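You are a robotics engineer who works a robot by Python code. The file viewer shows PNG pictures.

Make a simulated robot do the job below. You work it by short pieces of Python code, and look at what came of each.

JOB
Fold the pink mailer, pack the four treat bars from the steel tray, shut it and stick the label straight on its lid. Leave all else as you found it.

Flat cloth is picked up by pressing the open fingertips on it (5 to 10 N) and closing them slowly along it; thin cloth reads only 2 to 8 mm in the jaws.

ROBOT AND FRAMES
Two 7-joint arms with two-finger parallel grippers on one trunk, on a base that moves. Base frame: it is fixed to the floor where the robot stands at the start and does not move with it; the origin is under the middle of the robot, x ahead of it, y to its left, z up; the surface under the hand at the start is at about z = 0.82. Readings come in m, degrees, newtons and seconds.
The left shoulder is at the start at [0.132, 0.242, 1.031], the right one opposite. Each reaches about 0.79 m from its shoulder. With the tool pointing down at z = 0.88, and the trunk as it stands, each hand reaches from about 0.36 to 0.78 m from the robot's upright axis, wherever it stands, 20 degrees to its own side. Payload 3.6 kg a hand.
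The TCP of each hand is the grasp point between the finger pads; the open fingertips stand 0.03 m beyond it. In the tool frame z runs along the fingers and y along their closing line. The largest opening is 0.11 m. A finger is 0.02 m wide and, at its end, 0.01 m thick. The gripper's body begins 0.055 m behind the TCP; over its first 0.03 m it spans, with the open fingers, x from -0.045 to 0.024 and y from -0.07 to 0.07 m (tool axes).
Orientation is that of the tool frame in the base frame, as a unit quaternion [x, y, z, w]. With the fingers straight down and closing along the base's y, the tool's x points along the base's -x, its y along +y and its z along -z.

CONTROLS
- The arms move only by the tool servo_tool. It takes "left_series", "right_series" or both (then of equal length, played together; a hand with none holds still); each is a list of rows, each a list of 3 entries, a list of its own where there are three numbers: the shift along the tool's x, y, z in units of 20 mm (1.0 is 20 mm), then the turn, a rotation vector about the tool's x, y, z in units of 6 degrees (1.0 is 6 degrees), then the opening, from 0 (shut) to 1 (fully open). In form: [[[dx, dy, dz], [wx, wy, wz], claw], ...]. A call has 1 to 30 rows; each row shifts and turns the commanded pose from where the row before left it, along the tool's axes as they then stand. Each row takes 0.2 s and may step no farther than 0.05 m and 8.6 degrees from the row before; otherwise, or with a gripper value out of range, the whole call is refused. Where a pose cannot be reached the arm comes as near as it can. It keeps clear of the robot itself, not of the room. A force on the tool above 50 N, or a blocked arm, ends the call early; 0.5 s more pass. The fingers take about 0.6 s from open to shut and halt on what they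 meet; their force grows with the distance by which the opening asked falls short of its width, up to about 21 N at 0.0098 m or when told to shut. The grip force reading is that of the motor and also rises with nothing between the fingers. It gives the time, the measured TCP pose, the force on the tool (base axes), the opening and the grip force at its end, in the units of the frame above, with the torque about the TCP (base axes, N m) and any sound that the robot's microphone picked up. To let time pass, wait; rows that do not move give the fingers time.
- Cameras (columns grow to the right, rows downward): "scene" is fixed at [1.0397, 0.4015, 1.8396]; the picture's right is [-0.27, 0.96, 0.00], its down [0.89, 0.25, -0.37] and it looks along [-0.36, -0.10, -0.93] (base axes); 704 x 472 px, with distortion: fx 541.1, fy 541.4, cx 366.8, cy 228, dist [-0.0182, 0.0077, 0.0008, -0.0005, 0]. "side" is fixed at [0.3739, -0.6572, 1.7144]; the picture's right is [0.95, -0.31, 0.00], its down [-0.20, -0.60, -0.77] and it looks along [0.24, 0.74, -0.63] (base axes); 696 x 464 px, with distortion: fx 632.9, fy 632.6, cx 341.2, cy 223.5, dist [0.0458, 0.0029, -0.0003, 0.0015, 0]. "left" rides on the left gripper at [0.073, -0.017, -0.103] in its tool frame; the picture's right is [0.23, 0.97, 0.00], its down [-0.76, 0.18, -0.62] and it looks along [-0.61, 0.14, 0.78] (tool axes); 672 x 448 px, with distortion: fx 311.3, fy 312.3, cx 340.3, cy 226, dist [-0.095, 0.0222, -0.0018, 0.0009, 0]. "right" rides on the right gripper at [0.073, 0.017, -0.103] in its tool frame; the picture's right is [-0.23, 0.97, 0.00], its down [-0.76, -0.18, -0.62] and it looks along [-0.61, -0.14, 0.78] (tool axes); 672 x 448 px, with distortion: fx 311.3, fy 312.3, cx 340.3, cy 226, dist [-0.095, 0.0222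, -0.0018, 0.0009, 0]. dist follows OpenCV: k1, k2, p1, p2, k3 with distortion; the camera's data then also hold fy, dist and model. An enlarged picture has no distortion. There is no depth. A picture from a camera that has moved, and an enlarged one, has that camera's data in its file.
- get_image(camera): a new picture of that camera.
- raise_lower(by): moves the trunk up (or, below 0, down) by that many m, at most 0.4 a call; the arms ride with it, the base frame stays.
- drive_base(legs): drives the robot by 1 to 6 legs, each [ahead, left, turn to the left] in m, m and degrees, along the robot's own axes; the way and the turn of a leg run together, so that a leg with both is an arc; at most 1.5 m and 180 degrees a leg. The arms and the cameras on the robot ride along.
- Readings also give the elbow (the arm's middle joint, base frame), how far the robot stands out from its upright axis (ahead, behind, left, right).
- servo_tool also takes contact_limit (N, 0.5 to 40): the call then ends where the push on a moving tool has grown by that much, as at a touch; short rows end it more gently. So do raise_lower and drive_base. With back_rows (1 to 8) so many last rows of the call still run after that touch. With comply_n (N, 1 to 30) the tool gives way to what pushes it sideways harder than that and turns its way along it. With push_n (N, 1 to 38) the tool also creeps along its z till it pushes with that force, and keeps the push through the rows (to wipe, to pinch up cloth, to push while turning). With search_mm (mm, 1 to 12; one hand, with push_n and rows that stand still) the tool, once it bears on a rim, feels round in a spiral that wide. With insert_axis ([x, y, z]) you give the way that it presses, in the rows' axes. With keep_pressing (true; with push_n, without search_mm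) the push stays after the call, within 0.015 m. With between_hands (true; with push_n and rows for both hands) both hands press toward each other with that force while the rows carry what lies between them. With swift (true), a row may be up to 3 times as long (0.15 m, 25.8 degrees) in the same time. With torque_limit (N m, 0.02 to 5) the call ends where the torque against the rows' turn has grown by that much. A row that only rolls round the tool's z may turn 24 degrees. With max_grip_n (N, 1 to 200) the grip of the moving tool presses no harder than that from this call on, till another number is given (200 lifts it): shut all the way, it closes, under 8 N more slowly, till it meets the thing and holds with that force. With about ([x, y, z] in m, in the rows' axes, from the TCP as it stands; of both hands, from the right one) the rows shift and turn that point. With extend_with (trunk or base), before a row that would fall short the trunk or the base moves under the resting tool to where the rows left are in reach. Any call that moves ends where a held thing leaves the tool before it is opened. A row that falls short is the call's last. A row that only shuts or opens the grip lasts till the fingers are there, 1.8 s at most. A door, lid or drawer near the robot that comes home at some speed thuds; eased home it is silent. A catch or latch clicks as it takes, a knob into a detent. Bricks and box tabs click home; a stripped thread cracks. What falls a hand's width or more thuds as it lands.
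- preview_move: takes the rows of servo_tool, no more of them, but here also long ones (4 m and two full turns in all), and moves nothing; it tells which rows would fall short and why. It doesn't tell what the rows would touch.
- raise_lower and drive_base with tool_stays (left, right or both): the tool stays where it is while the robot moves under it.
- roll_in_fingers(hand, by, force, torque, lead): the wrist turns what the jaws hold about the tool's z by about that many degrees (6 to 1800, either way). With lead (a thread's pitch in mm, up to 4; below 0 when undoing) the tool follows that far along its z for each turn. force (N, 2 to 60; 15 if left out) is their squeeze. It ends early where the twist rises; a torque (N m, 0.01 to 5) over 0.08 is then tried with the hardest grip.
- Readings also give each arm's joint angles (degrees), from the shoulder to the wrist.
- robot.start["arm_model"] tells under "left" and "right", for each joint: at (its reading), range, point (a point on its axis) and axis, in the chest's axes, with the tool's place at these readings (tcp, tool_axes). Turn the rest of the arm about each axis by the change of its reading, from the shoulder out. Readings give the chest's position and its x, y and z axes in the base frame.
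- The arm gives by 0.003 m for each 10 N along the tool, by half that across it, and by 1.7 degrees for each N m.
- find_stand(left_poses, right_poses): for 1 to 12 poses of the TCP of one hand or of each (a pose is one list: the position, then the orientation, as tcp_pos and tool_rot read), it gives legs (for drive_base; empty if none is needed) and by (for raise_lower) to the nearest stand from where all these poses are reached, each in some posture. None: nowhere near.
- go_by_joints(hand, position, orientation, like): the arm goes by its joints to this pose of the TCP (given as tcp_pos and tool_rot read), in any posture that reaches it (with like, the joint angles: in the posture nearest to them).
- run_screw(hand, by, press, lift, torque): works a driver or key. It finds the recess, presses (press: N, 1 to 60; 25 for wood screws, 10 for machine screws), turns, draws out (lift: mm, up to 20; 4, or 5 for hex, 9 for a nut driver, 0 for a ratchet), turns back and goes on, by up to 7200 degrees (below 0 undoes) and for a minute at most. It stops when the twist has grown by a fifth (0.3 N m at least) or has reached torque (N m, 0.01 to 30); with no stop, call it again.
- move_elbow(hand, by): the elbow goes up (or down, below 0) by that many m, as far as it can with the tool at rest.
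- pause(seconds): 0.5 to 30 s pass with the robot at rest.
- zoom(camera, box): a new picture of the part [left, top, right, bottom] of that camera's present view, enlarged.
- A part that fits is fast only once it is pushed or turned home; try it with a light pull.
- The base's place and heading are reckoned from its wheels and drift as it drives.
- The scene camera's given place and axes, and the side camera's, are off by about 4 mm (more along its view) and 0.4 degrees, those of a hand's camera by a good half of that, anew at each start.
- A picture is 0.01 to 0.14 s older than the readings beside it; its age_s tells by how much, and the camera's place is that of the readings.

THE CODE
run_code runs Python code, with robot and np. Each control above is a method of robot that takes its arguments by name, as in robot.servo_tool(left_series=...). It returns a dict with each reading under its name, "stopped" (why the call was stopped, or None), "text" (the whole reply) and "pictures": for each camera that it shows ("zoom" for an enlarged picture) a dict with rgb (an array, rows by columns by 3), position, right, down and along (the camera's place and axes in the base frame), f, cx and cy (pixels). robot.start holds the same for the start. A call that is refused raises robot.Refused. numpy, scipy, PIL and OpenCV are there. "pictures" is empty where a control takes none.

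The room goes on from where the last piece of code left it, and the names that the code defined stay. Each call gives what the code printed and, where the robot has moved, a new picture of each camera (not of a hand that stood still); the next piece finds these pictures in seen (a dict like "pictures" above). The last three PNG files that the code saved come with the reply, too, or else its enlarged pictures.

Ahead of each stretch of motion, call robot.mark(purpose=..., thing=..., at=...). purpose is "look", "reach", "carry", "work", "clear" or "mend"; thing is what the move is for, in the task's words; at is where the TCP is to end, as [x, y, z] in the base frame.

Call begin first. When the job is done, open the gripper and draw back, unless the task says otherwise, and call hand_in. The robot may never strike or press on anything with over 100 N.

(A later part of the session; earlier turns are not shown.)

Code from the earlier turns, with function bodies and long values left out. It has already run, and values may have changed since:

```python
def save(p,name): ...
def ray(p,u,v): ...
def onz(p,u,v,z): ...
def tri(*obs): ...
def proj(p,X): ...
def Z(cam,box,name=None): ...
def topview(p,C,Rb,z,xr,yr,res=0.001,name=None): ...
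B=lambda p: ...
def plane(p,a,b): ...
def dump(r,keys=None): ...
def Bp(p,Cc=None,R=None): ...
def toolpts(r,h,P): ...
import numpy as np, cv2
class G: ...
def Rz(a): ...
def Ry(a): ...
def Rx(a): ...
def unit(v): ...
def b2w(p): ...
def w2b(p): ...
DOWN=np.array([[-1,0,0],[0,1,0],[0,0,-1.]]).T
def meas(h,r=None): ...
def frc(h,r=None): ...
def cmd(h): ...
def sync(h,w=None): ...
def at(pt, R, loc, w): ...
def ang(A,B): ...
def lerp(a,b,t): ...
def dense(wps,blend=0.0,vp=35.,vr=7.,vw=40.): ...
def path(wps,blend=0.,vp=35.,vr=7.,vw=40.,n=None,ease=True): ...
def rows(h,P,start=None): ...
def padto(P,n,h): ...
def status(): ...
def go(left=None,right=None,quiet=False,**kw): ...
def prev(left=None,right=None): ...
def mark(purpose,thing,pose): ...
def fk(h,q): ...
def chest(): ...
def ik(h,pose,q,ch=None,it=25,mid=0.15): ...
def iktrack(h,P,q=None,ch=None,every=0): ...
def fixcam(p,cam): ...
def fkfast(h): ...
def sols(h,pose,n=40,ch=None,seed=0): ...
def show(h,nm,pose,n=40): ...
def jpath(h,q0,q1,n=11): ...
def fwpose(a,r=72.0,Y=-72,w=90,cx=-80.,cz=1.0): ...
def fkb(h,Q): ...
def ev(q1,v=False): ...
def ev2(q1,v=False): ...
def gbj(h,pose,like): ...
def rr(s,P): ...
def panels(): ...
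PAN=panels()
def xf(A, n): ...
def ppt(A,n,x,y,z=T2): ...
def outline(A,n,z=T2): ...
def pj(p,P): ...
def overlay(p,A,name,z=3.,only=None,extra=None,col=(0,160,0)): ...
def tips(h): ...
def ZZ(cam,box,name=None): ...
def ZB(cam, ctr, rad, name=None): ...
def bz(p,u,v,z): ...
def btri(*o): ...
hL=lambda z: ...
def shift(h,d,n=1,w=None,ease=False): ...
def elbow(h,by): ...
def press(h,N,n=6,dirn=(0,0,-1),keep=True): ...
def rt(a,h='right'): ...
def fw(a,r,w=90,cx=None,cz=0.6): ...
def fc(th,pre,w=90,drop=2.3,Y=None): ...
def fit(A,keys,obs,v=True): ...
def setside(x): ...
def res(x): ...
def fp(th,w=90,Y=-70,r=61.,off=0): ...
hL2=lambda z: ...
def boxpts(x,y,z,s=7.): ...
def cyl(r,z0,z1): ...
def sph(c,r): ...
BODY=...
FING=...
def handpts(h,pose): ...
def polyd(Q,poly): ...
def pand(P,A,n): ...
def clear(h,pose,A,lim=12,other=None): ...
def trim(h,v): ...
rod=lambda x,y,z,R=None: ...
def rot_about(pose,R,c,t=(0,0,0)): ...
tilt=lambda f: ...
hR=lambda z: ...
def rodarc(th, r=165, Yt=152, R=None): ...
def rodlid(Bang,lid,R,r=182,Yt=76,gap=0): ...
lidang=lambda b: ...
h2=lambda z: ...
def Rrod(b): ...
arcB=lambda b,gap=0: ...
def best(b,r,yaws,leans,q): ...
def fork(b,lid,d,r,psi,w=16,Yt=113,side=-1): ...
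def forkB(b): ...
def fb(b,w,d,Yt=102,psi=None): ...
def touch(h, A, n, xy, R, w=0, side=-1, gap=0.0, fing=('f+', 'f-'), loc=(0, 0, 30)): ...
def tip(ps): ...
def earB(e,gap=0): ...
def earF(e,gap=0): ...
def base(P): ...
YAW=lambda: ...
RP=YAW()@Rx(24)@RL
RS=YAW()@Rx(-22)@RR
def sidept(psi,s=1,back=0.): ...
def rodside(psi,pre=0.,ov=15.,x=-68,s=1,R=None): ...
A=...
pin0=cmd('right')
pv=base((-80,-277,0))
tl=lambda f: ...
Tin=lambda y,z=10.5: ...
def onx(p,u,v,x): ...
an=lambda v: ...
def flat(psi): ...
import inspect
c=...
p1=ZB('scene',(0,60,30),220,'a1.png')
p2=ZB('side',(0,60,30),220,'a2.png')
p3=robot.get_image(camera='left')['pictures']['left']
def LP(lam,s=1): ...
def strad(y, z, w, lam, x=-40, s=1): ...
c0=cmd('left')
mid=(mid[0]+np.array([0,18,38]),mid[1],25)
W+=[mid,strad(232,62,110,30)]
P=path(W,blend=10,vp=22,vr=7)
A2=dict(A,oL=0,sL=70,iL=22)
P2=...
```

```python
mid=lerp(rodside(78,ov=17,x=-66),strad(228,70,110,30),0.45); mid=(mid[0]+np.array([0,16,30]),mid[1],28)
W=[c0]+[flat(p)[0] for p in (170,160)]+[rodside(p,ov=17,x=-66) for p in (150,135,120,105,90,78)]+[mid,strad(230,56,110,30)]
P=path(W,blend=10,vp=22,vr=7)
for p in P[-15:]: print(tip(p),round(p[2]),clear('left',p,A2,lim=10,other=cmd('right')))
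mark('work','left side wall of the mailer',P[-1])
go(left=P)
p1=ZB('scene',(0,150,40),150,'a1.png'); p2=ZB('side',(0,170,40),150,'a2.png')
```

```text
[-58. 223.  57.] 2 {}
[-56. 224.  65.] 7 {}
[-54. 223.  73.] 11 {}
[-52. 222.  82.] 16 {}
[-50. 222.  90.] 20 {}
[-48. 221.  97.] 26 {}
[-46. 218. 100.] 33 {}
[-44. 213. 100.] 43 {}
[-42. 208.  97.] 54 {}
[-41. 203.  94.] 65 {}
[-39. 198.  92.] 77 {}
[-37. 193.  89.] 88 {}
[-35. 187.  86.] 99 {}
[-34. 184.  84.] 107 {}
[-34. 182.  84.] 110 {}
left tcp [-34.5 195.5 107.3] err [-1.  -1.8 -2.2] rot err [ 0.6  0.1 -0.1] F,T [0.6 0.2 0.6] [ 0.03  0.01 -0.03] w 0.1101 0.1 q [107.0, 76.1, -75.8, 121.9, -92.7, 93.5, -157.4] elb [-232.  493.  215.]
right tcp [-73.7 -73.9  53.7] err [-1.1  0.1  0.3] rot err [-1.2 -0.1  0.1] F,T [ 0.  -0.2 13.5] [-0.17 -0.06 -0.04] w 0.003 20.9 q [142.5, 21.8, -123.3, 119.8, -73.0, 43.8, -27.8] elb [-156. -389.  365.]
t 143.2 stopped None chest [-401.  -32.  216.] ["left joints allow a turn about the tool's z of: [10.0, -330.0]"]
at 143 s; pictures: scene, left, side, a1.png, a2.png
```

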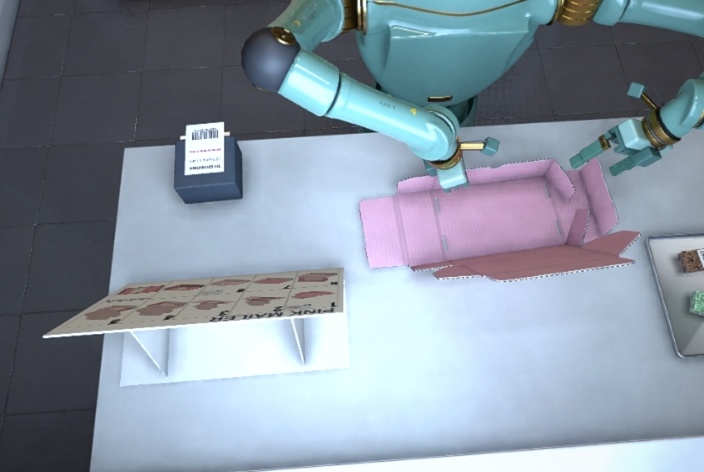

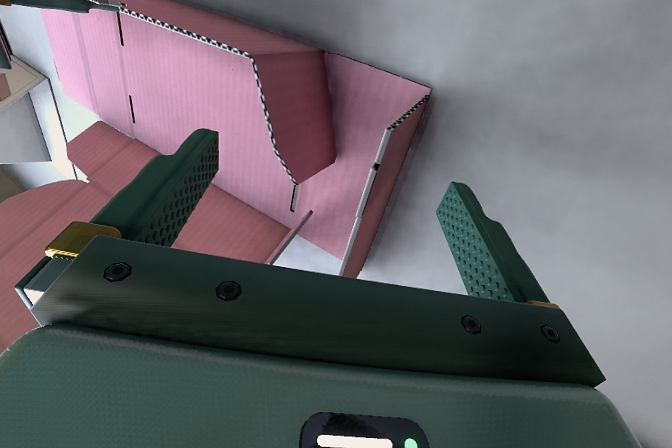

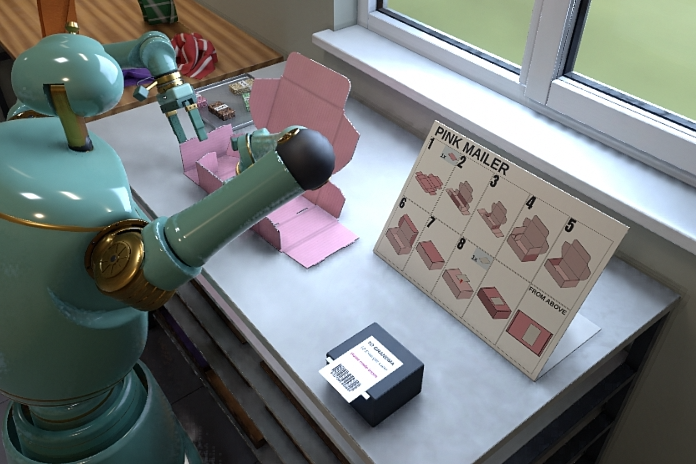

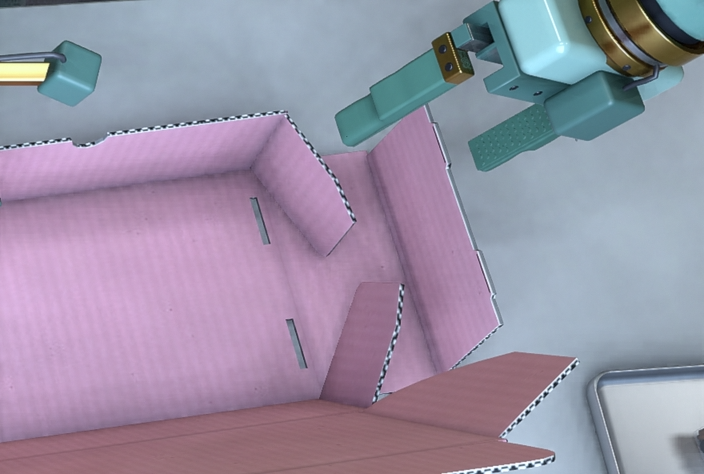

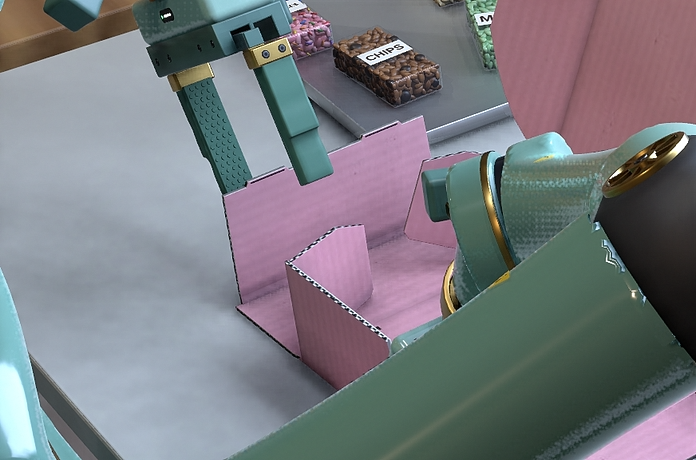

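```python
obs=[(p1,426,106,'iL',(-73.3,274,1.5)),(p1,499,323,'iL',(73.3,274,1.5)),(p2,223,195,'iL',(-73.3,274,1.5)),(p2,422,118,'iL',(73.3,274,1.5)),
(p2,236,307,'oL',(-80.5,197,1.5)),(p1,287,113,'F',(-152,120,1.5)),(p2,288,263,'F',(-152,120,1.5)),(p1,354,220,'FL',(-135,194.5,1.5)),(p2,362,226,'FL',(-135,194.5,1.5)),(p1,401,285,'BL',(135,194.5,1.5)),(p1,577,360,'dL',(277.5,176,1.5))]
A=dict(A,oL=0,sL=70,iL=20)
r=fit(A,['x','y','F','FL','BL','B','sL','oL'],obs)
print(r)
```

```text
{'x': 4.6, 'y': -0.3, 'F': 90.0, 'FL': 68.7, 'BL': 67.6, 'B': 63.1, 'sL': 69.4, 'oL': 0.0} res mm [-0.9 -2.9  1.6  2.2  0.4  1.8  0.1 -0.5 -0.6 -0.2  1.1 -0.5 -2.  -0.5  0.7  1.7 -0.2 -0.1 -0.5  1.8 -2.6  0.1]
{'x': 4.6, 'y': -0.3, 'yaw': -1.0, 'F': 90.0, 'B': 63.1, 'lid': 0.4, 'dL': 36.1, 'BL': 67.6, 'FL': 68.7, 'oL': 0.0, 'sL': 69.4, 'iL': 20}
at 143 s; pictures: none, as the robot has not moved
```

```python
A=dict(A,x=3.6,y=-0.5,F=91)
trim('left',(-0.8,-1.8,-2.2)); trim('right',(0,0,-4.5))
PL=path([cmd('left'),strad(214,26,110,30),strad(203,7.5,110,30)],blend=10,n=7)
for p in PL: print(tip(p),clear('left',p,A,lim=8,other=cmd('right')))
PR=path([cmd('right'),tl(0),tl(0.7)],n=7)
mark('reach','left side wall of the mailer',PL[-1])
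go(left=PL,right=PR)
p1=ZB('scene',(0,150,40),150,'a1.png'); p2=ZB('side',(-40,190,30),90,'a2.png')
```

```text
[-34. 178.  77.] {}
[-34. 174.  68.] {}
[-34. 170.  60.] {}
[-34. 165.  51.] {}
[-34. 160.  43.] {}
[-34. 157.  37.] {'f+:sL': 5.0, 'f+:iL': 4.9, 'f+:table': 4.4}
[-34. 156.  35.] {'f+:oL': 7.5, 'f+:sL': 3.6, 'f+:iL': 3.6, 'f+:table': 2.0}
left tcp [-32.2 172.1  60.1] err [ 1.2  1.5 -0.9] rot err [0.4 0.1 0. ] F,T [ 0.5  0.3 -0.7] [-0.    0.01 -0.01] w 0.1101 0.1 q [100.9, 73.3, -78.1, 124.2, -96.1, 84.6, -151.5] elb [-215.  489.  200.]
right tcp [-74.2 -74.6  62.9] err [-1.6  1.9 -0.6] rot err [-1.5  0.   0.2] F,T [-0.2  0.5  0.3] [-0.2  -0.07  0.  ] w 0.003 20.9 q [142.4, 24.3, -122.1, 120.7, -72.1, 43.8, -29.1] elb [-161. -407.  360.]
t 144.9 stopped None chest [-398.  -32.  216.] ["left joints allow a turn about the tool's z of: [20.0, -320.0]", "right joints allow a turn about the tool's z of: [250.0, -140.0]"]
at 145 s; pictures: scene, right, left, side, a1.png, a2.png
```

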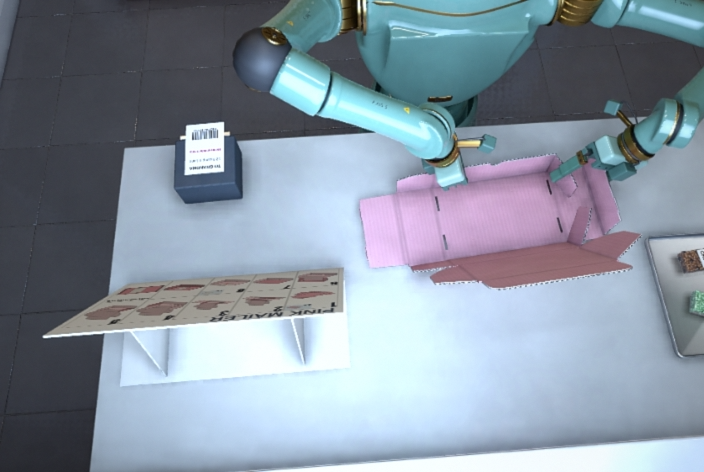

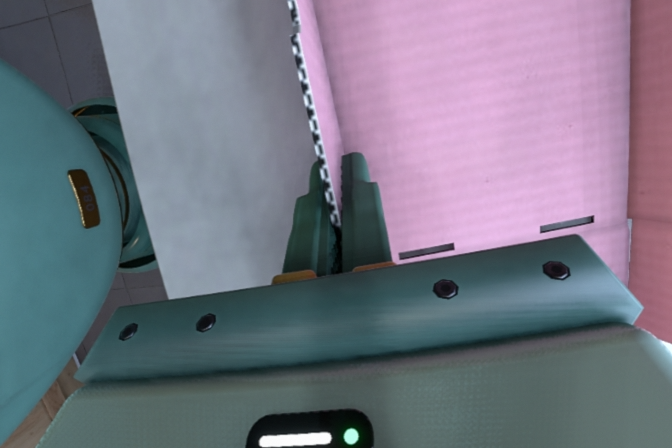

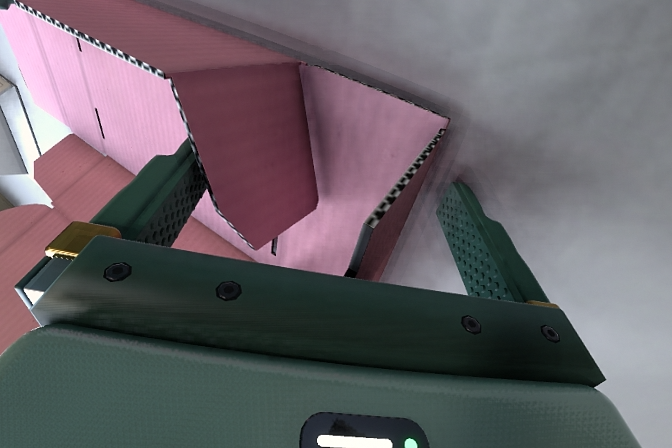

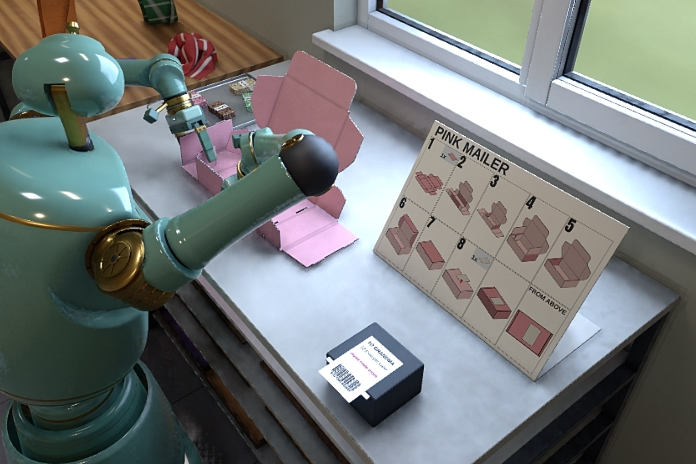

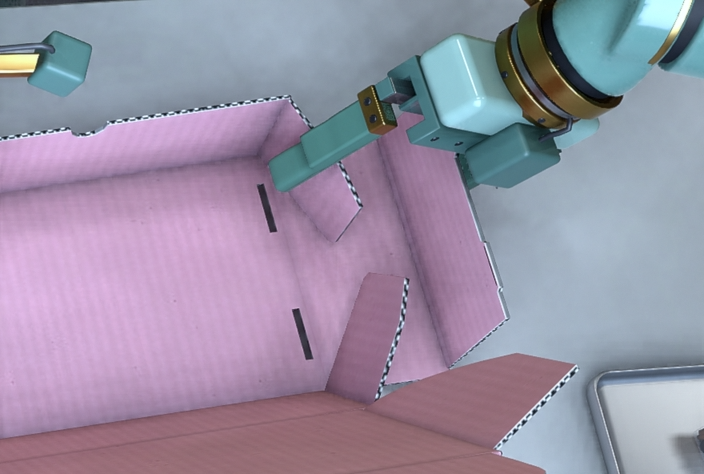

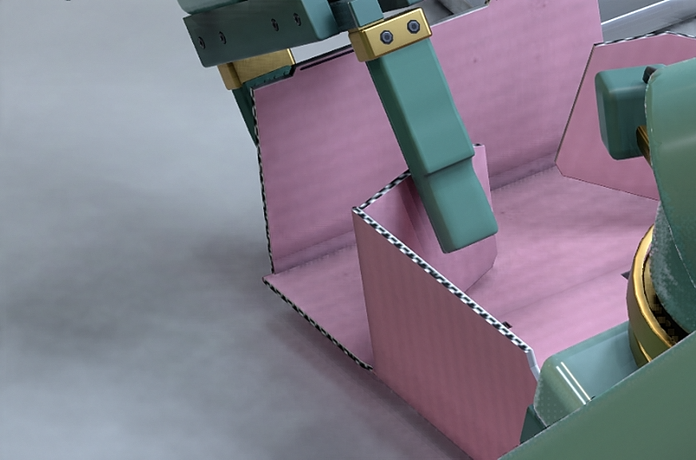

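```python
pl=seen['left']
print(btri((pl,447,120),(p2,264,279)))
print(btri((pl,302,64),(p2,371,368)))
print(btri((pl,169,77),(p2,356,209),(p1,290,97)))
print(btri((p1,506,318),(p2,598,-5)))
for z in (5,10,15,20): print(z,bz(p1,449,367,z+6))
print(tips('left'))
```

```text
(array([-74.4, 192.4,  24.8]), [0.0015, 0.0015])
(array([-75.3, 118.8,  23.6]), [0.0019, 0.0019])
(array([-73.8, 115.1,  92.8]), [0.0009, 0.001, 0.0004])
(array([ 81.1, 195.9,  84.2]), [0.0034, 0.0034])
5 [ 79.7 196.4  11. ]
10 [ 81.3 193.8  16. ]
15 [ 82.8 191.2  21. ]
20 [ 84.3 188.6  26. ]
[[-41.7798 205.2913   6.8626]
 [-43.2469 109.5486  61.2058]
 [-21.7827 204.9564   6.8124]
 [-23.2498 109.2137  61.1556]]
at 145 s; pictures: none, as the robot has not moved
```

```python
trim('left',(0.8,1.0,-0.5)); trim('right',(-0.5,1.0,-0.4))
PL=path([cmd('left'),strad(190,7.5,110,30)],n=3,ease=False)
PR=[cmd('right')]*3+path([cmd('right'),tl(0)],n=4)
mark('work','left side wall of the mailer',PL[-1])
go(left=PL,right=PR,quiet=True)
press('right',14,n=5)
p1=ZB('scene',(0,150,40),150,'a1.png'); p2=ZB('side',(-40,190,30),90,'a2.png')
```

```text
left tcp [-34.8 158.6  61.5] err [-1.2  1.1  0.5] rot err [0.5 0.1 0. ] F,T [ 1.1  1.8 -2.4] [-0.02 -0.01 -0.01] w 0.1101 0.0 q [100.7, 71.4, -77.9, 124.9, -97.1, 83.9, -148.5] elb [-206.  480.  199.]
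right tcp [-72.6 -75.7  53.4] err [-0.1 -1.7 -0. ] rot err [-1.2 -0.4  0.2] F,T [-1.5 -1.1 14.1] [-0.15 -0.27  0.  ] w 0.003 21.2 q [142.4, 22.0, -123.2, 119.9, -73.6, 43.8, -27.5] elb [-157. -391.  364.]
t 147.8 stopped None chest [-401.  -32.  216.] ["right joints allow a turn about the tool's z of: [250.0, -140.0]"]
at 148 s; pictures: scene, right, left, side, a1.png, a2.png
```

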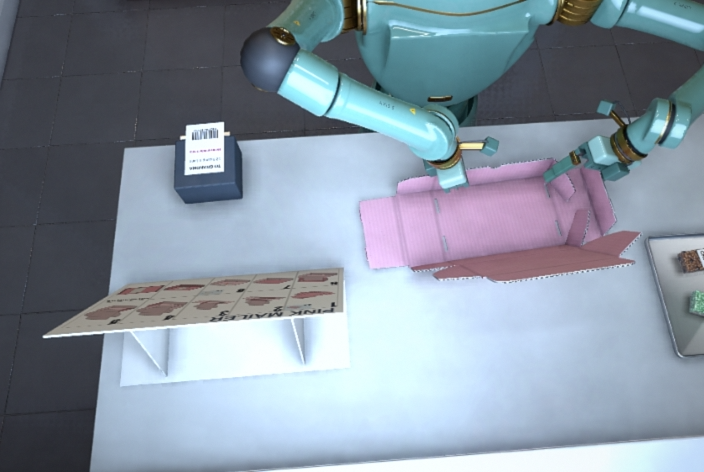

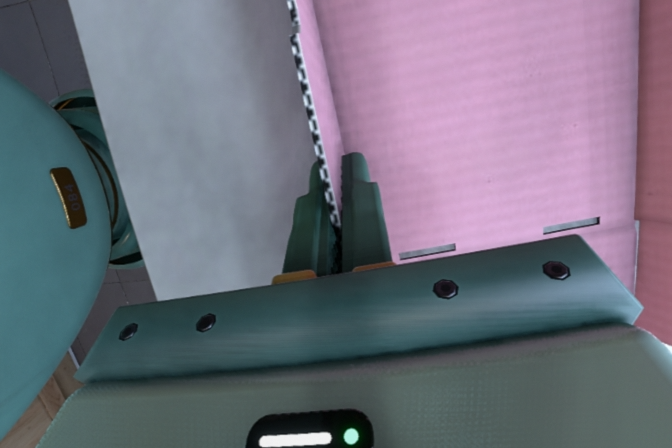

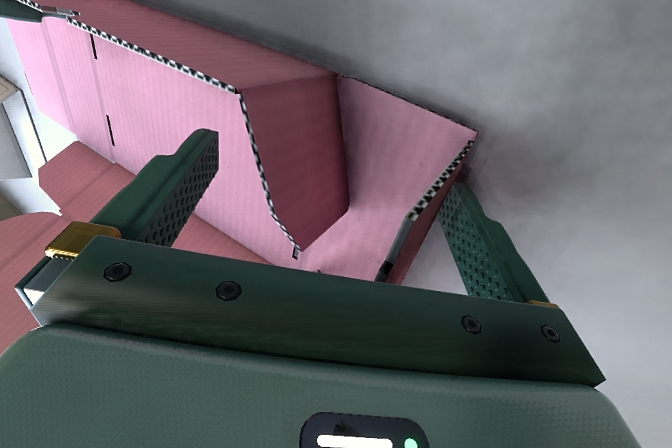

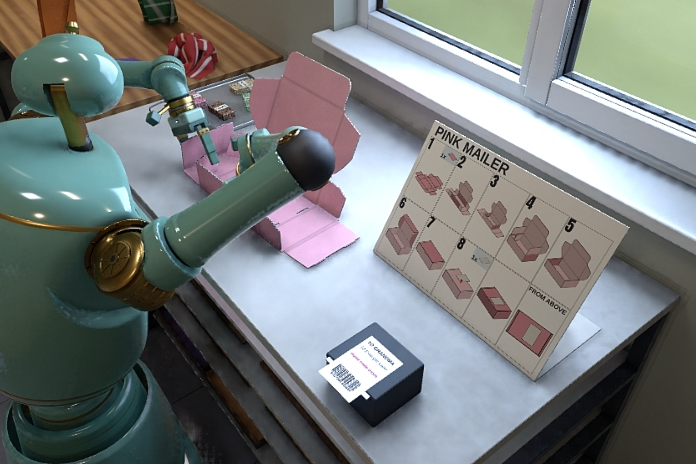

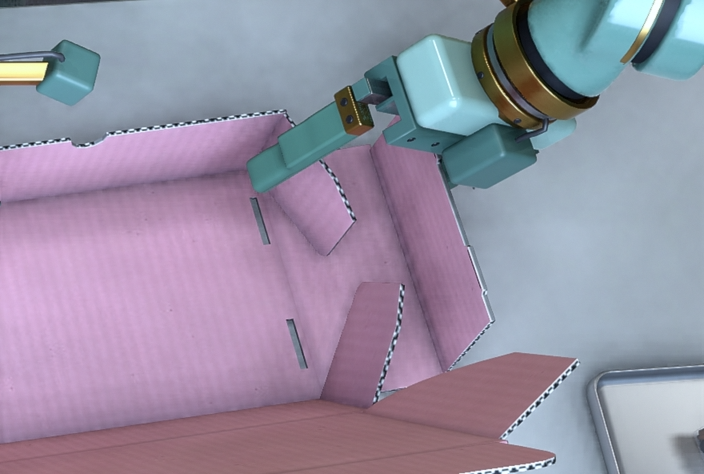

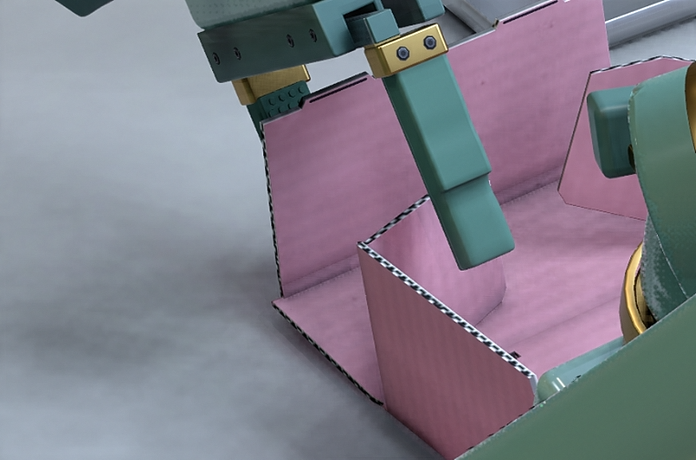

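```python
pl=seen['left']
c=btri((pl,476,132),(p2,274,302));print(c)
print(btri((pl,341,75),(p2,383,403)))
print(tips('left'))
def corner(th):
    a=np.radians(th);return np.array([124,1.5])+73.6*np.array([np.cos(a),np.sin(a)])+1.5*np.array([np.sin(a),-np.cos(a)])
def raisep(th,s,lam,w=110,pre=0.,sg=1,x=-40):
    C=corner(th);l=np.radians(lam);a=np.radians(th)
    T=C-s*np.array([np.sin(l),np.cos(l)])
    n=np.array([np.sin(a),-np.cos(a)])
    d=(T-np.array([124,1.5]))@n-1.5
    if d<0: T=T-d*n
    T=T-pre*np.array([np.cos(a),np.sin(a)])
    return strad(T[0],T[1],w,lam,x=x,s=sg)
for th in (8,10,12,14): print(th,corner(th))
for th,s,lam in [(12,10,30),(20,11,30),(30,12,30),(45,14,29),(60,15,27),(75,16,25),(88,16,24)]:
    p=raisep(th,s,lam);AA=dict(A,oL=th,FL=max(68,min(90,60+th*.35)),BL=max(68,min(90,60+th*.35)))
    print(th,(p[0]+p[1]@np.array([0,55,30])).round(1),clear('left',p,AA,lim=8,other=cmd('right')))
```

```text
(array([-72.6, 192.2,  13.5]), [0.0012, 0.0012])
(array([-73.1, 119.9,   5.8]), [0.0011, 0.0011])
[[-44.3792 191.9642   8.3213]
 [-45.8597  96.1189  62.4831]
 [-24.382  191.6314   8.279 ]
 [-25.8625  95.7861  62.4408]]
8 [197.0925  10.2577]
10 [196.7423  12.8033]
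12 [196.3035  15.3351]
14 [195.7766  17.85  ]
12 [-33.1 191.5   6.7] {'f+:oL': 1.7, 'f+:sL': 1.7, 'f+:iL': 4.1, 'f+:table': 1.2}
20 [-33.1 188.3  15.7] {'f+:oL': 1.6, 'f+:sL': 1.6, 'f+:iL': 5.0}
30 [-33.2 182.7  26.6] {'f+:oL': 1.6, 'f+:sL': 1.6, 'f+:iL': 6.1}
45 [-33.4 170.5  40.2] {'f+:oL': 1.8, 'f+:sL': 1.8, 'f+:iL': 7.3}
60 [-33.7 155.5  51.1] {'f+:oL': 1.6, 'f+:sL': 1.6}
75 [-33.9 140.6  57. ] {'f+:oL': 1.5, 'f+:sL': 4.1}
88 [-34.2 127.7  60.2] {'f+:FL': 7.4, 'f+:oL': 1.4, 'f+:sL': 6.7}
at 148 s; pictures: none, as the robot has not moved
```

```python
W=[cmd('left')]+[raisep(th,s,lam,pre=pre) for th,s,lam,pre in [(16,9.5,30,1.8),(20,10,30,2),(25,10.5,30,2),(30,11,30,2),(37,12,30,2),(45,13,29,1.5),(55,14,28,1),(65,15,27,0)]]
P=path(W,n=12)
mark('work','left side wall of the mailer',raisep(88,16,24))
go(left=P)
p1=ZB('scene',(0,130,40),150,'a1.png'); p2=ZB('side',(0,140,50),130,'a2.png')
```

```text
left tcp [-34.4 115.5 106.4] err [-0.   0.5  0.7] rot err [1.  0.1 0.2] F,T [ 0.7  2.5 -0.4] [ 0.12 -0.   -0.02] w 0.1101 0.1 q [110.8, 61.7, -78.8, 124.3, -98.6, 90.9, -139.2] elb [-163.  452.  221.]
right tcp [-70.4 -75.7  53.3] err [ 2.2 -1.7 -0.1] rot err [-1.1 -0.6  0.1] F,T [ 3.2 -5.5 14.2] [-0.08 -0.25  0.02] w 0.003 20.9 q [142.6, 22.3, -123.3, 120.0, -73.8, 43.8, -27.7] elb [-156. -392.  362.]
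t 150.5 stopped None chest [-399.  -32.  215.] ["left joints allow a turn about the tool's z of: [30.0, -310.0]"]
at 150 s; pictures: scene, left, side, a1.png, a2.png
```

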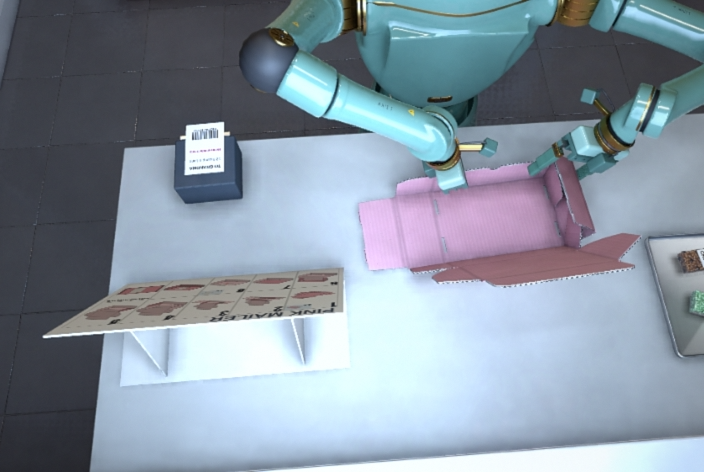

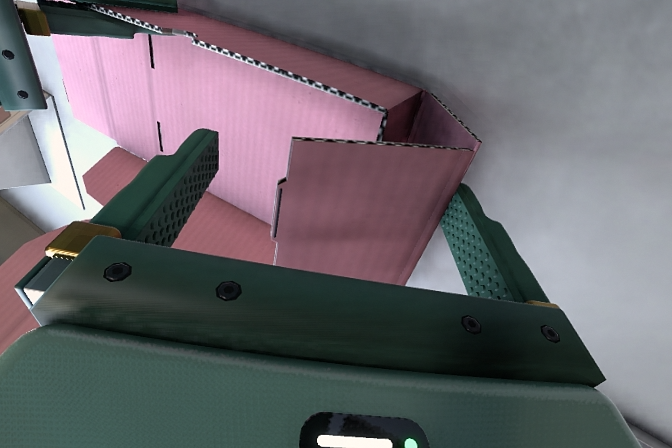

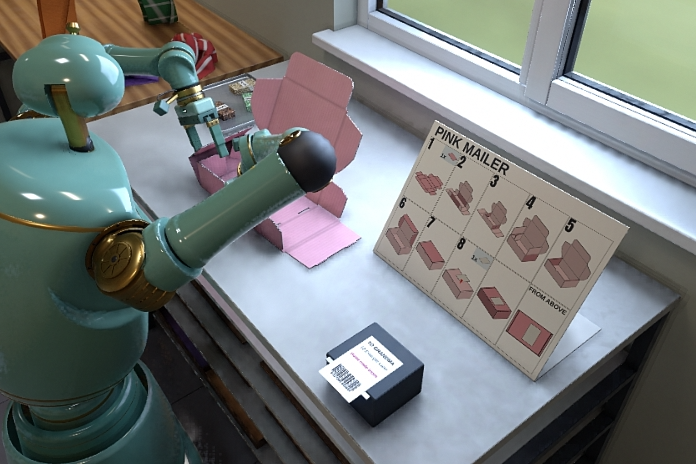

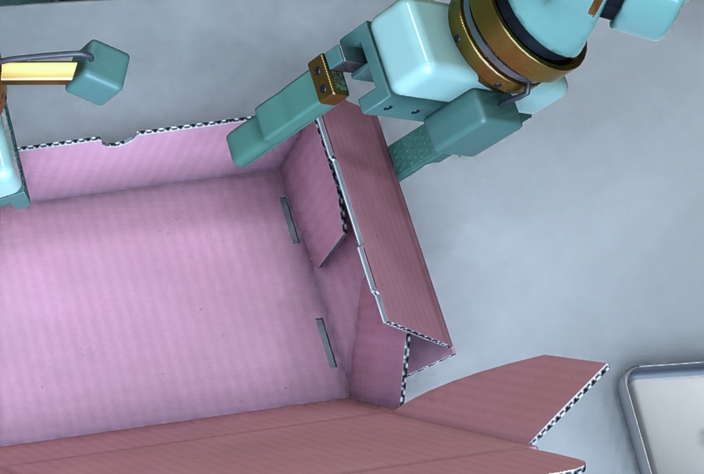

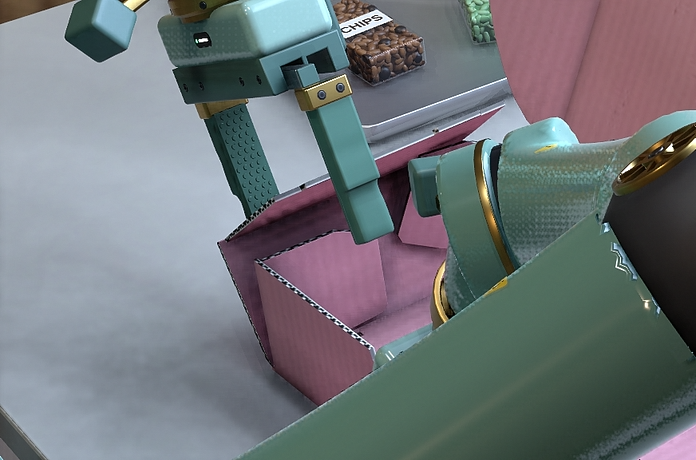

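```python
pl=seen['left']
ps=ZB('scene',(60,130,50),70,'a1.png')
obs=[(pl,477,146,'oL',(-80.5,197,1.5)),(pl,293,139,'iL',(-73.3,274,1.5)),(pl,424,91,'oL',(-80.5,124,1.5)),(pl,386,110,'F',(-152,120,1.5)),
(p1,386,322,'iL',(73.3,274,1.5)),(p1,453,353,'oL',(80.5,197,1.5)),(p1,607,366,'dL',(277.5,176,1.5)),(p1,402,405,'B',(150,120,1.5)),
(p2,219,243,'oL',(-80.5,197,1.5)),(p2,257,262,'F',(-152,120,1.5)),(p2,272,368,'oL',(-80.5,124,1.5)),(p2,503,106,'iL',(73.3,274,1.5)),(p1,290,220,'base',(-42,116.6,3)),(p1,326,342,'base',(42,116.6,3))]
A1=fit(dict(A,oL=65,FL=75,BL=70),['x','y','yaw','F','B','sL','oL'],obs)
overlay(p1,A1,'a2.png')
```

```text
{'x': 9.8, 'y': -4.9, 'yaw': 0.4, 'F': 89.7, 'B': 62.4, 'sL': 58.2, 'oL': 61.7} res mm [ 0.7 -4.   0.9 -1.   4.6 -0.6  1.4 -0.2  0.1  0.5  0.5  0.1 -2.4 -2.   1.7  7.3  1.   1.8  1.   0.7  0.5  1.2  1.2 -1.1 -1.5  0.5  0.8  0.8]
at 150 s; pictures: a1.png, a2.png
```

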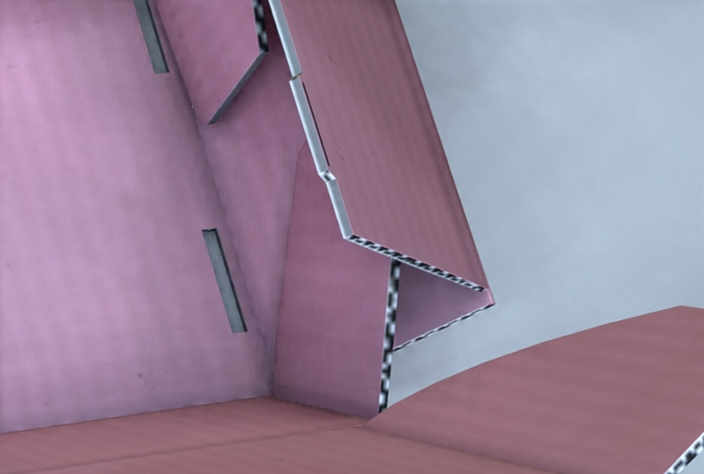

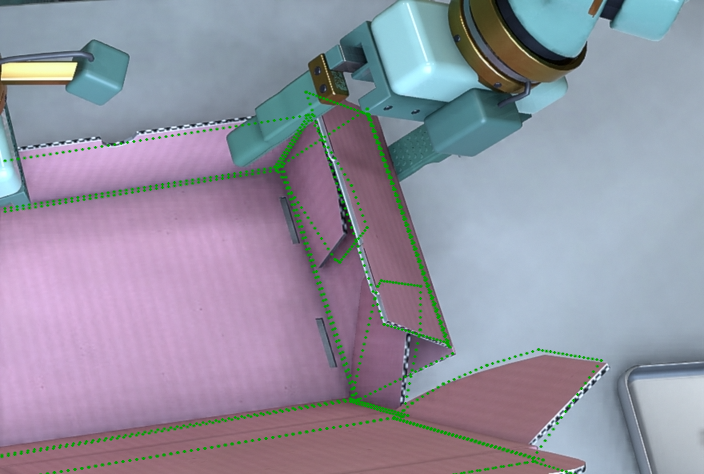

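```python
pa=ZB('scene',(0,-40,20),260,'a1.png')
obs2=[o for o in obs if o[3] not in ('B','base')]+[(ps,272,397,'base',(78.5,120,3)),(ps,210,230,'base',(26,116.6,3)),(ps,238,331,'base',(58,116.6,3)),(ps,158,72,'base',(-26,116.6,3)),(ps,347,237,'iL',(73.3,274,1.5)),(ps,492,304,'oL',(80.5,197,1.5))]
A1=fit(dict(A,oL=65,FL=75,BL=70),['x','y','yaw','F','B','sL','oL'],obs2)
overlay(pa,A1,'a2.png')
print(btri((pl,477,146),(p2,219,243)),btri((pl,424,91),(p2,272,368)),btri((pl,386,110),(p2,257,262)))
```

```text
{'x': 10.2, 'y': -5.3, 'yaw': 0.5, 'F': 89.5, 'B': 61.8, 'sL': 58.6, 'oL': 61.4} res mm [ 0.4 -3.8  0.9 -0.9  4.  -0.5  1.  -0.4  0.1  0.9  0.6  0.4 -2.   0.4  1.3  1.9  1.2  0.9  0.9  1.3  1.4 -1.   0.7 -0.1 -0.2  1.   1.2  0.7  0.1
  0.9  0.7  1.  -0.3 -0.1]
(array([-70.2, 154.5,  67.3]), [0.0015, 0.0015]) (array([-71.8, 115.8,   5.3]), [0.0014, 0.0014]) (array([-72. , 113.9,  75.4]), [0.0007, 0.0007])
at 150 s; pictures: a1.png, a2.png
```

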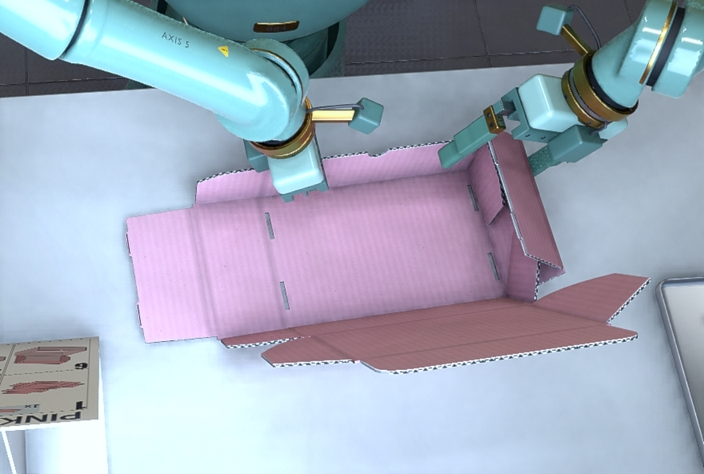

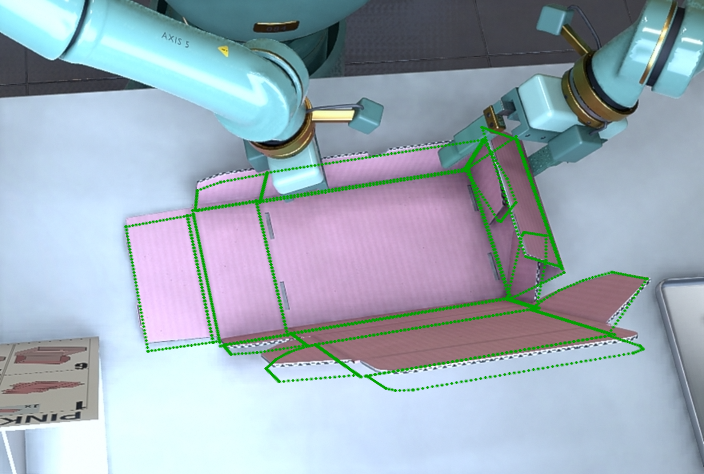

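```python
obs3=obs2+[(pa,126,218,'iR',(-73.3,-274,3)),(pa,145,342,'iR',(73.3,-274,3)),(pa,270,225,'base',(-42,-116.6,3)),(pa,284,296,'base',(42,-116.6,3))]*2
A1=fit(dict(A,oL=65,FL=75,BL=70),['x','y','yaw','F','B','sL','oL'],obs3)
overlay(pa,A1,'a2.png')
```

```text
{'x': 7.4, 'y': -5.0, 'yaw': -0.7, 'F': 89.9, 'B': 62.0, 'sL': 57.5, 'oL': 61.7} res mm [ 1.9 -2.6  2.3 -0.4  6.1  0.   2.8  0.6 -0.7 -0.  -1.   1.1 -4.8  0.9  0.8  0.8  0.3 -0.  -0.4  0.5  1.3 -1.3 -0.8 -0.1 -0.6  0.6  0.1  0.5  0.9
  0.4 -0.1  0.1 -1.9  0.6 -0.1  1.1  0.1  1.2 -0.6  0.7  0.4 -0.4 -0.1  1.1  0.1  1.2 -0.6  0.7  0.4 -0.4]
at 150 s; pictures: a2.png
```

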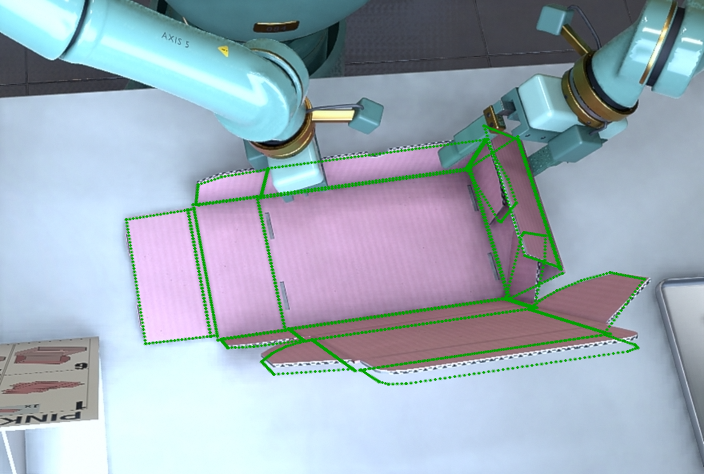

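```python
A=dict(A1,x=7.2,y=-4.7,yaw=-0.7)
W=[cmd('left')]+[raisep(th,s,lam,x=-43,w=w) for th,s,lam,w in [(70,15,28,110),(77,15,30,110),(83,15,32,108),(89,15,34,104)]]
P=path(W,n=7)
iktrack('left',P)
print(clear('left',P[-1],dict(A,oL=89,FL=88,BL=88,sL=50),lim=25,other=cmd('right')))
go(left=P)
p1=ZB('scene',(10,110,50),130,'a1.png'); p2=ZB('side',(0,110,60),130,'a2.png')
```

```text
left ik worst 0.0 min margin 19.6 q [ 107.   62.  -75.  124.  -93.   83. -137.] elbow [-165.  453.  213.]
{'f+:FL': 4.7, 'f+:oL': 1.3, 'f+:sL': 7.8, 'f+:iL': 14.8, 'f-:iL': 21.8}
left tcp [-33.7  94.5 117.2] err [ 0.9 -1.6  0.8] rot err [ 1.1 -0.1 -0. ] F,T [ 0.5  2.4 -1.6] [ 0.08 -0.    0.01] w 0.1051 1.5 q [107.7, 61.4, -75.3, 124.4, -94.4, 84.4, -136.9] elb [-163.  450.  217.]
right tcp [-70.5 -75.6  53.3] err [ 2.  -1.6 -0.1] rot err [-1.1 -0.6  0.1] F,T [ 4.1 -3.5 13.3] [-0.05 -0.28  0.04] w 0.003 20.6 q [142.5, 22.3, -123.3, 119.9, -73.7, 43.8, -27.7] elb [-156. -392.  362.]
t 152.1 stopped None chest [-399.  -32.  215.] ["left joints allow a turn about the tool's z of: [30.0, -310.0]"]
at 152 s; pictures: scene, left, side, a1.png, a2.png
```

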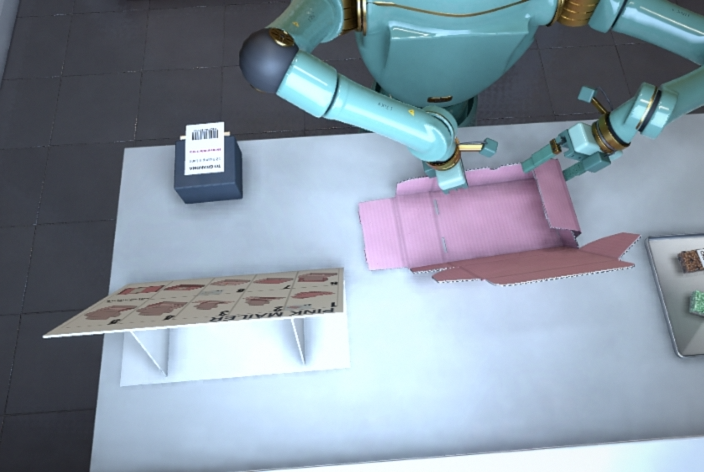

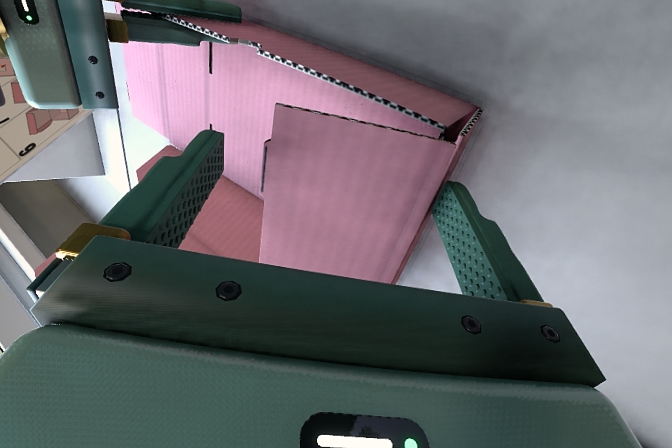

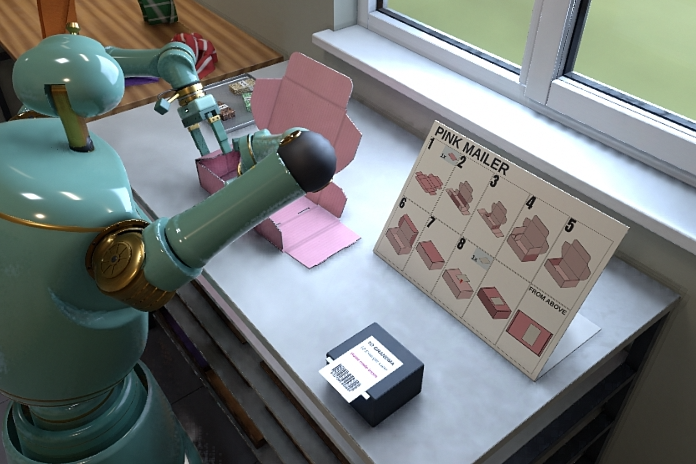

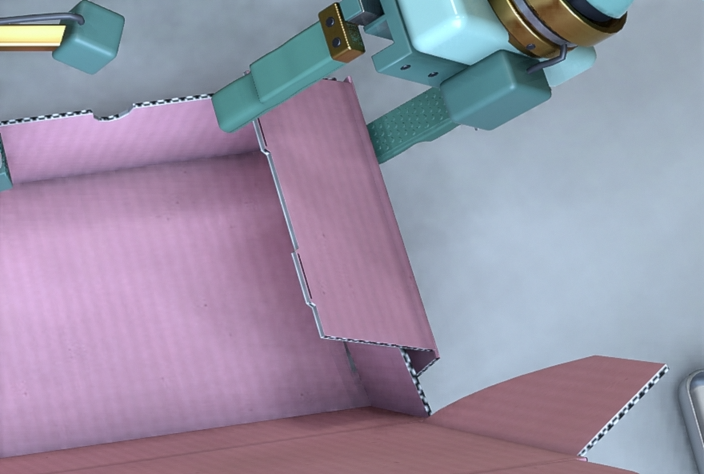

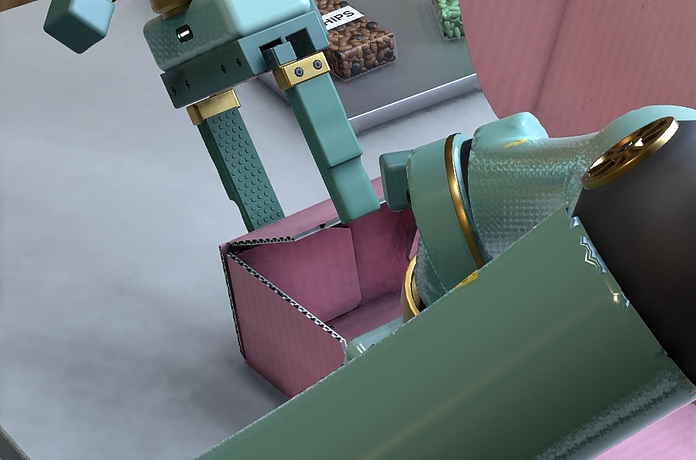

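```python
pl=seen['left']
ps=ZB('scene',(70,110,60),60,'a1.png')
obs=[(pl,457,143,'oL',(-80.5,197,1.5)),(pl,276,104,'iL',(-73.3,274,1.5)),(pl,481,108,'oL',(-80.5,124,1.5)),(pl,443,131,'F',(-152,120,1.5)),
(p1,323,337,'iL',(73.3,274,1.5)),(p1,438,357,'oL',(80.5,197,1.5)),(p1,666,367,'dL',(277.5,176,1.5)),
(p2,221,247,'oL',(-80.5,197,1.5)),(p2,232,253,'F',(-152,120,1.5)),(p2,245,362,'oL',(-80.5,124,1.5)),(p2,295,239,'iL',(-73.3,274,1.5))]
A1=fit(dict(A,oL=88,FL=85,BL=85),['x','y','F','B','sL','oL'],obs)
overlay(ps,A1,'a2.png')
print(btri((pl,457,143),(p2,221,247)),btri((pl,481,108),(p2,245,362)),btri((pl,276,104),(p2,295,239)));print(tips('left'))
```

```text
{'x': 9.0, 'y': -4.8, 'F': 90.9, 'B': 62.8, 'sL': 45.1, 'oL': 88.0} res mm [ 2.6 -4.2  2.1 -0.1  3.4  0.   2.1 -0.2  0.9  1.6 -1.   2.9 -4.2  0.8  2.2  0.6  1.3  0.3  0.6 -1.   1.2 -1. ]
(array([-69. , 123.3,  76.2]), [0.0029, 0.0029]) (array([-70.4, 118.2,   2.3]), [0.0014, 0.0014]) (array([-64.5,  54.5, 112.1]), [0.0013, 0.0013])
[[-43.2989 122.3872  63.4496]
 [-44.4471  34.1673 120.5629]
 [-23.3005 122.1398  63.4694]
 [-24.4487  33.9198 120.5828]]
at 152 s; pictures: a1.png, a2.png
```

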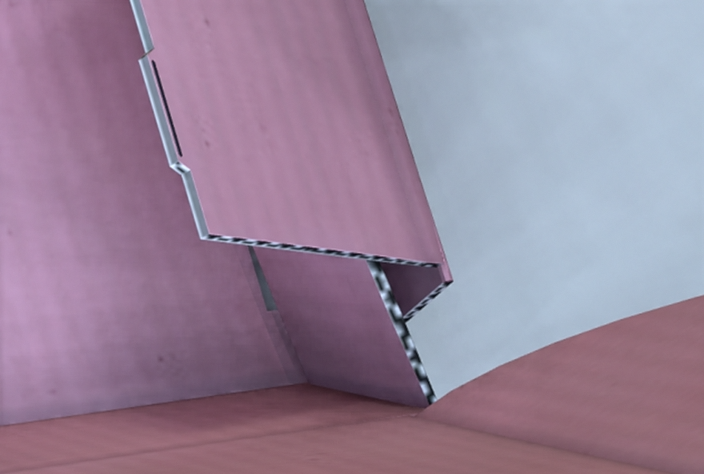

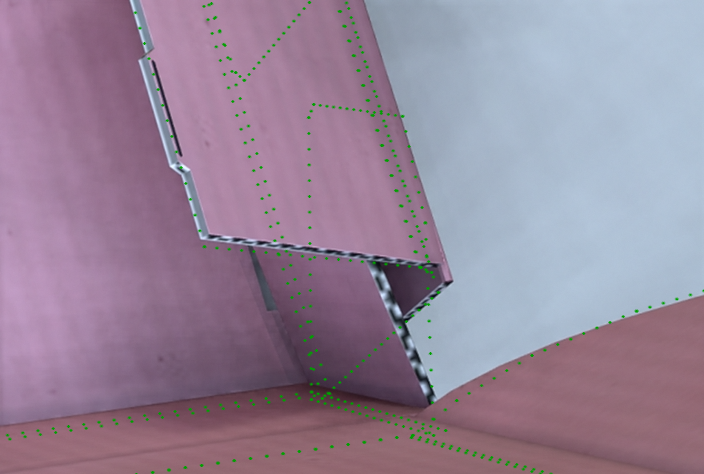

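```python
A=dict(A,x=7.8,y=-4.7,oL=88,sL=45,FL=88,BL=105,B=62.5,F=90.5)
def RQ(psi,lam): return YAW()@Rz(psi)@Rx(-lam)@DOWN
def diag(d,u,z,psi=40,lam=55,w=0):
    n=np.array([np.cos(np.radians(psi)),np.sin(np.radians(psi))]);e=np.array([n[1],-n[0]])
    p=np.array([80.5,125.5])+d*n+u*e
    return at(base((p[0],p[1],z)),RQ(psi,lam),(10,0,30),w)
print(FING, BODY if len(BODY)<30 else (BODY.min(0),BODY.max(0)))
tests=[('start',diag(17,40,32),dict(oL=66,sL=60,B=62.5,BL=75,FL=76)),('mid',diag(9,28,39),dict(oL=77,sL=62,B=73,BL=82,FL=82)),('end',diag(0,18,46),dict(oL=90,sL=70,B=87,BL=90,FL=90)),
('out',diag(0,0,58),dict(oL=90,sL=70,B=85,BL=90,FL=90)),('pre',diag(17,0,58),dict(oL=66,sL=60,B=62.5,BL=75,FL=76))]
for n,p,a in tests: print(n,tip(p),clear('left',p,dict(A,**a),lim=14,other=cmd('right')))
P=path([cmd('left'),strad(195,65,104,45),tests[4][1],tests[0][1],tests[2][1],tests[3][1],strad(128,70,10,58,x=-20),strad(125.5,62,70,30)])
q=iktrack('left',P,every=4)
```

```text
[[-10.       1.5      0.    ]
 [-10.       1.5      3.    ]
 [-10.       1.5      6.    ]
 ...
 [ 12.      17.     -68.3333]
 [ 12.      17.     -61.6667]
 [ 12.      17.     -55.    ]] (array([ -45.,  -56., -230.]), array([ 44.,  56., -55.]))
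start [136. 106.  32.] {'f+:B': 2.0, 'f+:BL': 2.0, 'f+:oL': -0.6, 'f+:sL': 1.9, 'f+:iL': 4.5, 'f-:B': -1.1, 'f-:lid': 6.8, 'f-:BL': -1.2, 'f-:oL': 6.0, 'f-:sL': 5.1, 'f-:iL': 5.1, 'f-:dL': 5.5, 'body:BL': 12.3, 'body:oL': 1.3, 'body:sL': 1.3, 'body:iL': 2.3, 'body:dL': -0.9}
mid [122. 110.  39.] {'f+:B': 0.6, 'f+:BL': 0.6, 'f+:oL': -0.7, 'f+:sL': 4.3, 'f+:iL': 11.1, 'f-:B': -1.3, 'f-:lid': 10.0, 'f-:BL': -1.3, 'f-:oL': -0.7, 'f-:sL': 2.5, 'f-:iL': 5.5, 'f-:dL': 4.7, 'body:dL': -1.4}
end [109. 112.  46.] {'f+:B': 0.5, 'f+:BL': 0.5, 'f+:oL': -0.5, 'f+:sL': 12.6, 'f-:B': -0.1, 'f-:lid': 9.7, 'f-:BL': -0.1, 'f-:oL': -0.5, 'f-:sL': 3.8, 'f-:iL': 7.9, 'f-:dL': 2.0, 'body:dL': -1.3}
out [ 98. 126.  58.] {'f+:B': 6.4, 'f+:BL': 4.7, 'f+:oL': 0.7, 'f+:sL': 13.0, 'f-:B': -0.2, 'f-:lid': 10.1, 'f-:BL': -0.8, 'f-:oL': -0.5, 'f-:sL': 3.8, 'f-:iL': 9.7, 'f-:dL': 0.9, 'body:dL': 0.1}
pre [111. 137.  58.] {'f+:BL': 11.4, 'f+:oL': -1.4, 'f+:sL': 1.6, 'f+:iL': 4.5, 'f-:BL': 5.9, 'f-:oL': 4.2, 'f-:sL': 4.2, 'f-:iL': 4.3, 'f-:dL': 13.2}
   0 [ 105.   66.  -74.  124.  -90.   82. -142.] 0.0 0.0 elb [-183.  467.  209.]
   4 [  96.   77.  -72.  119.  -81.   64. -144.] 0.0 0.0 elb [-237.  495.  198.]
   8 [  93.   71.  -77.  117. -106.   42. -101.] 0.0 0.0 elb [-207.  479.  180.]
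   12 [  93.   73.  -77.  120.  -96.   42. -112.] 0.0 0.0 elb [-219.  486.  184.]
   16 [  89.   76.  -72.  117.  -66.   59. -161.] 0.0 0.0 elb [-232.  492.  183.]
   20 [ 102.   66.  -73.  123.  -91.   81. -143.] 0.0 0.0 elb [-183.  466.  200.]
left ik worst 0.0 min margin 5.8 q [ 107.   62.  -76.  124.  -97.   87. -139.] elbow [-163.  451.  211.]
at 152 s; pictures: none, as the robot has not moved
```

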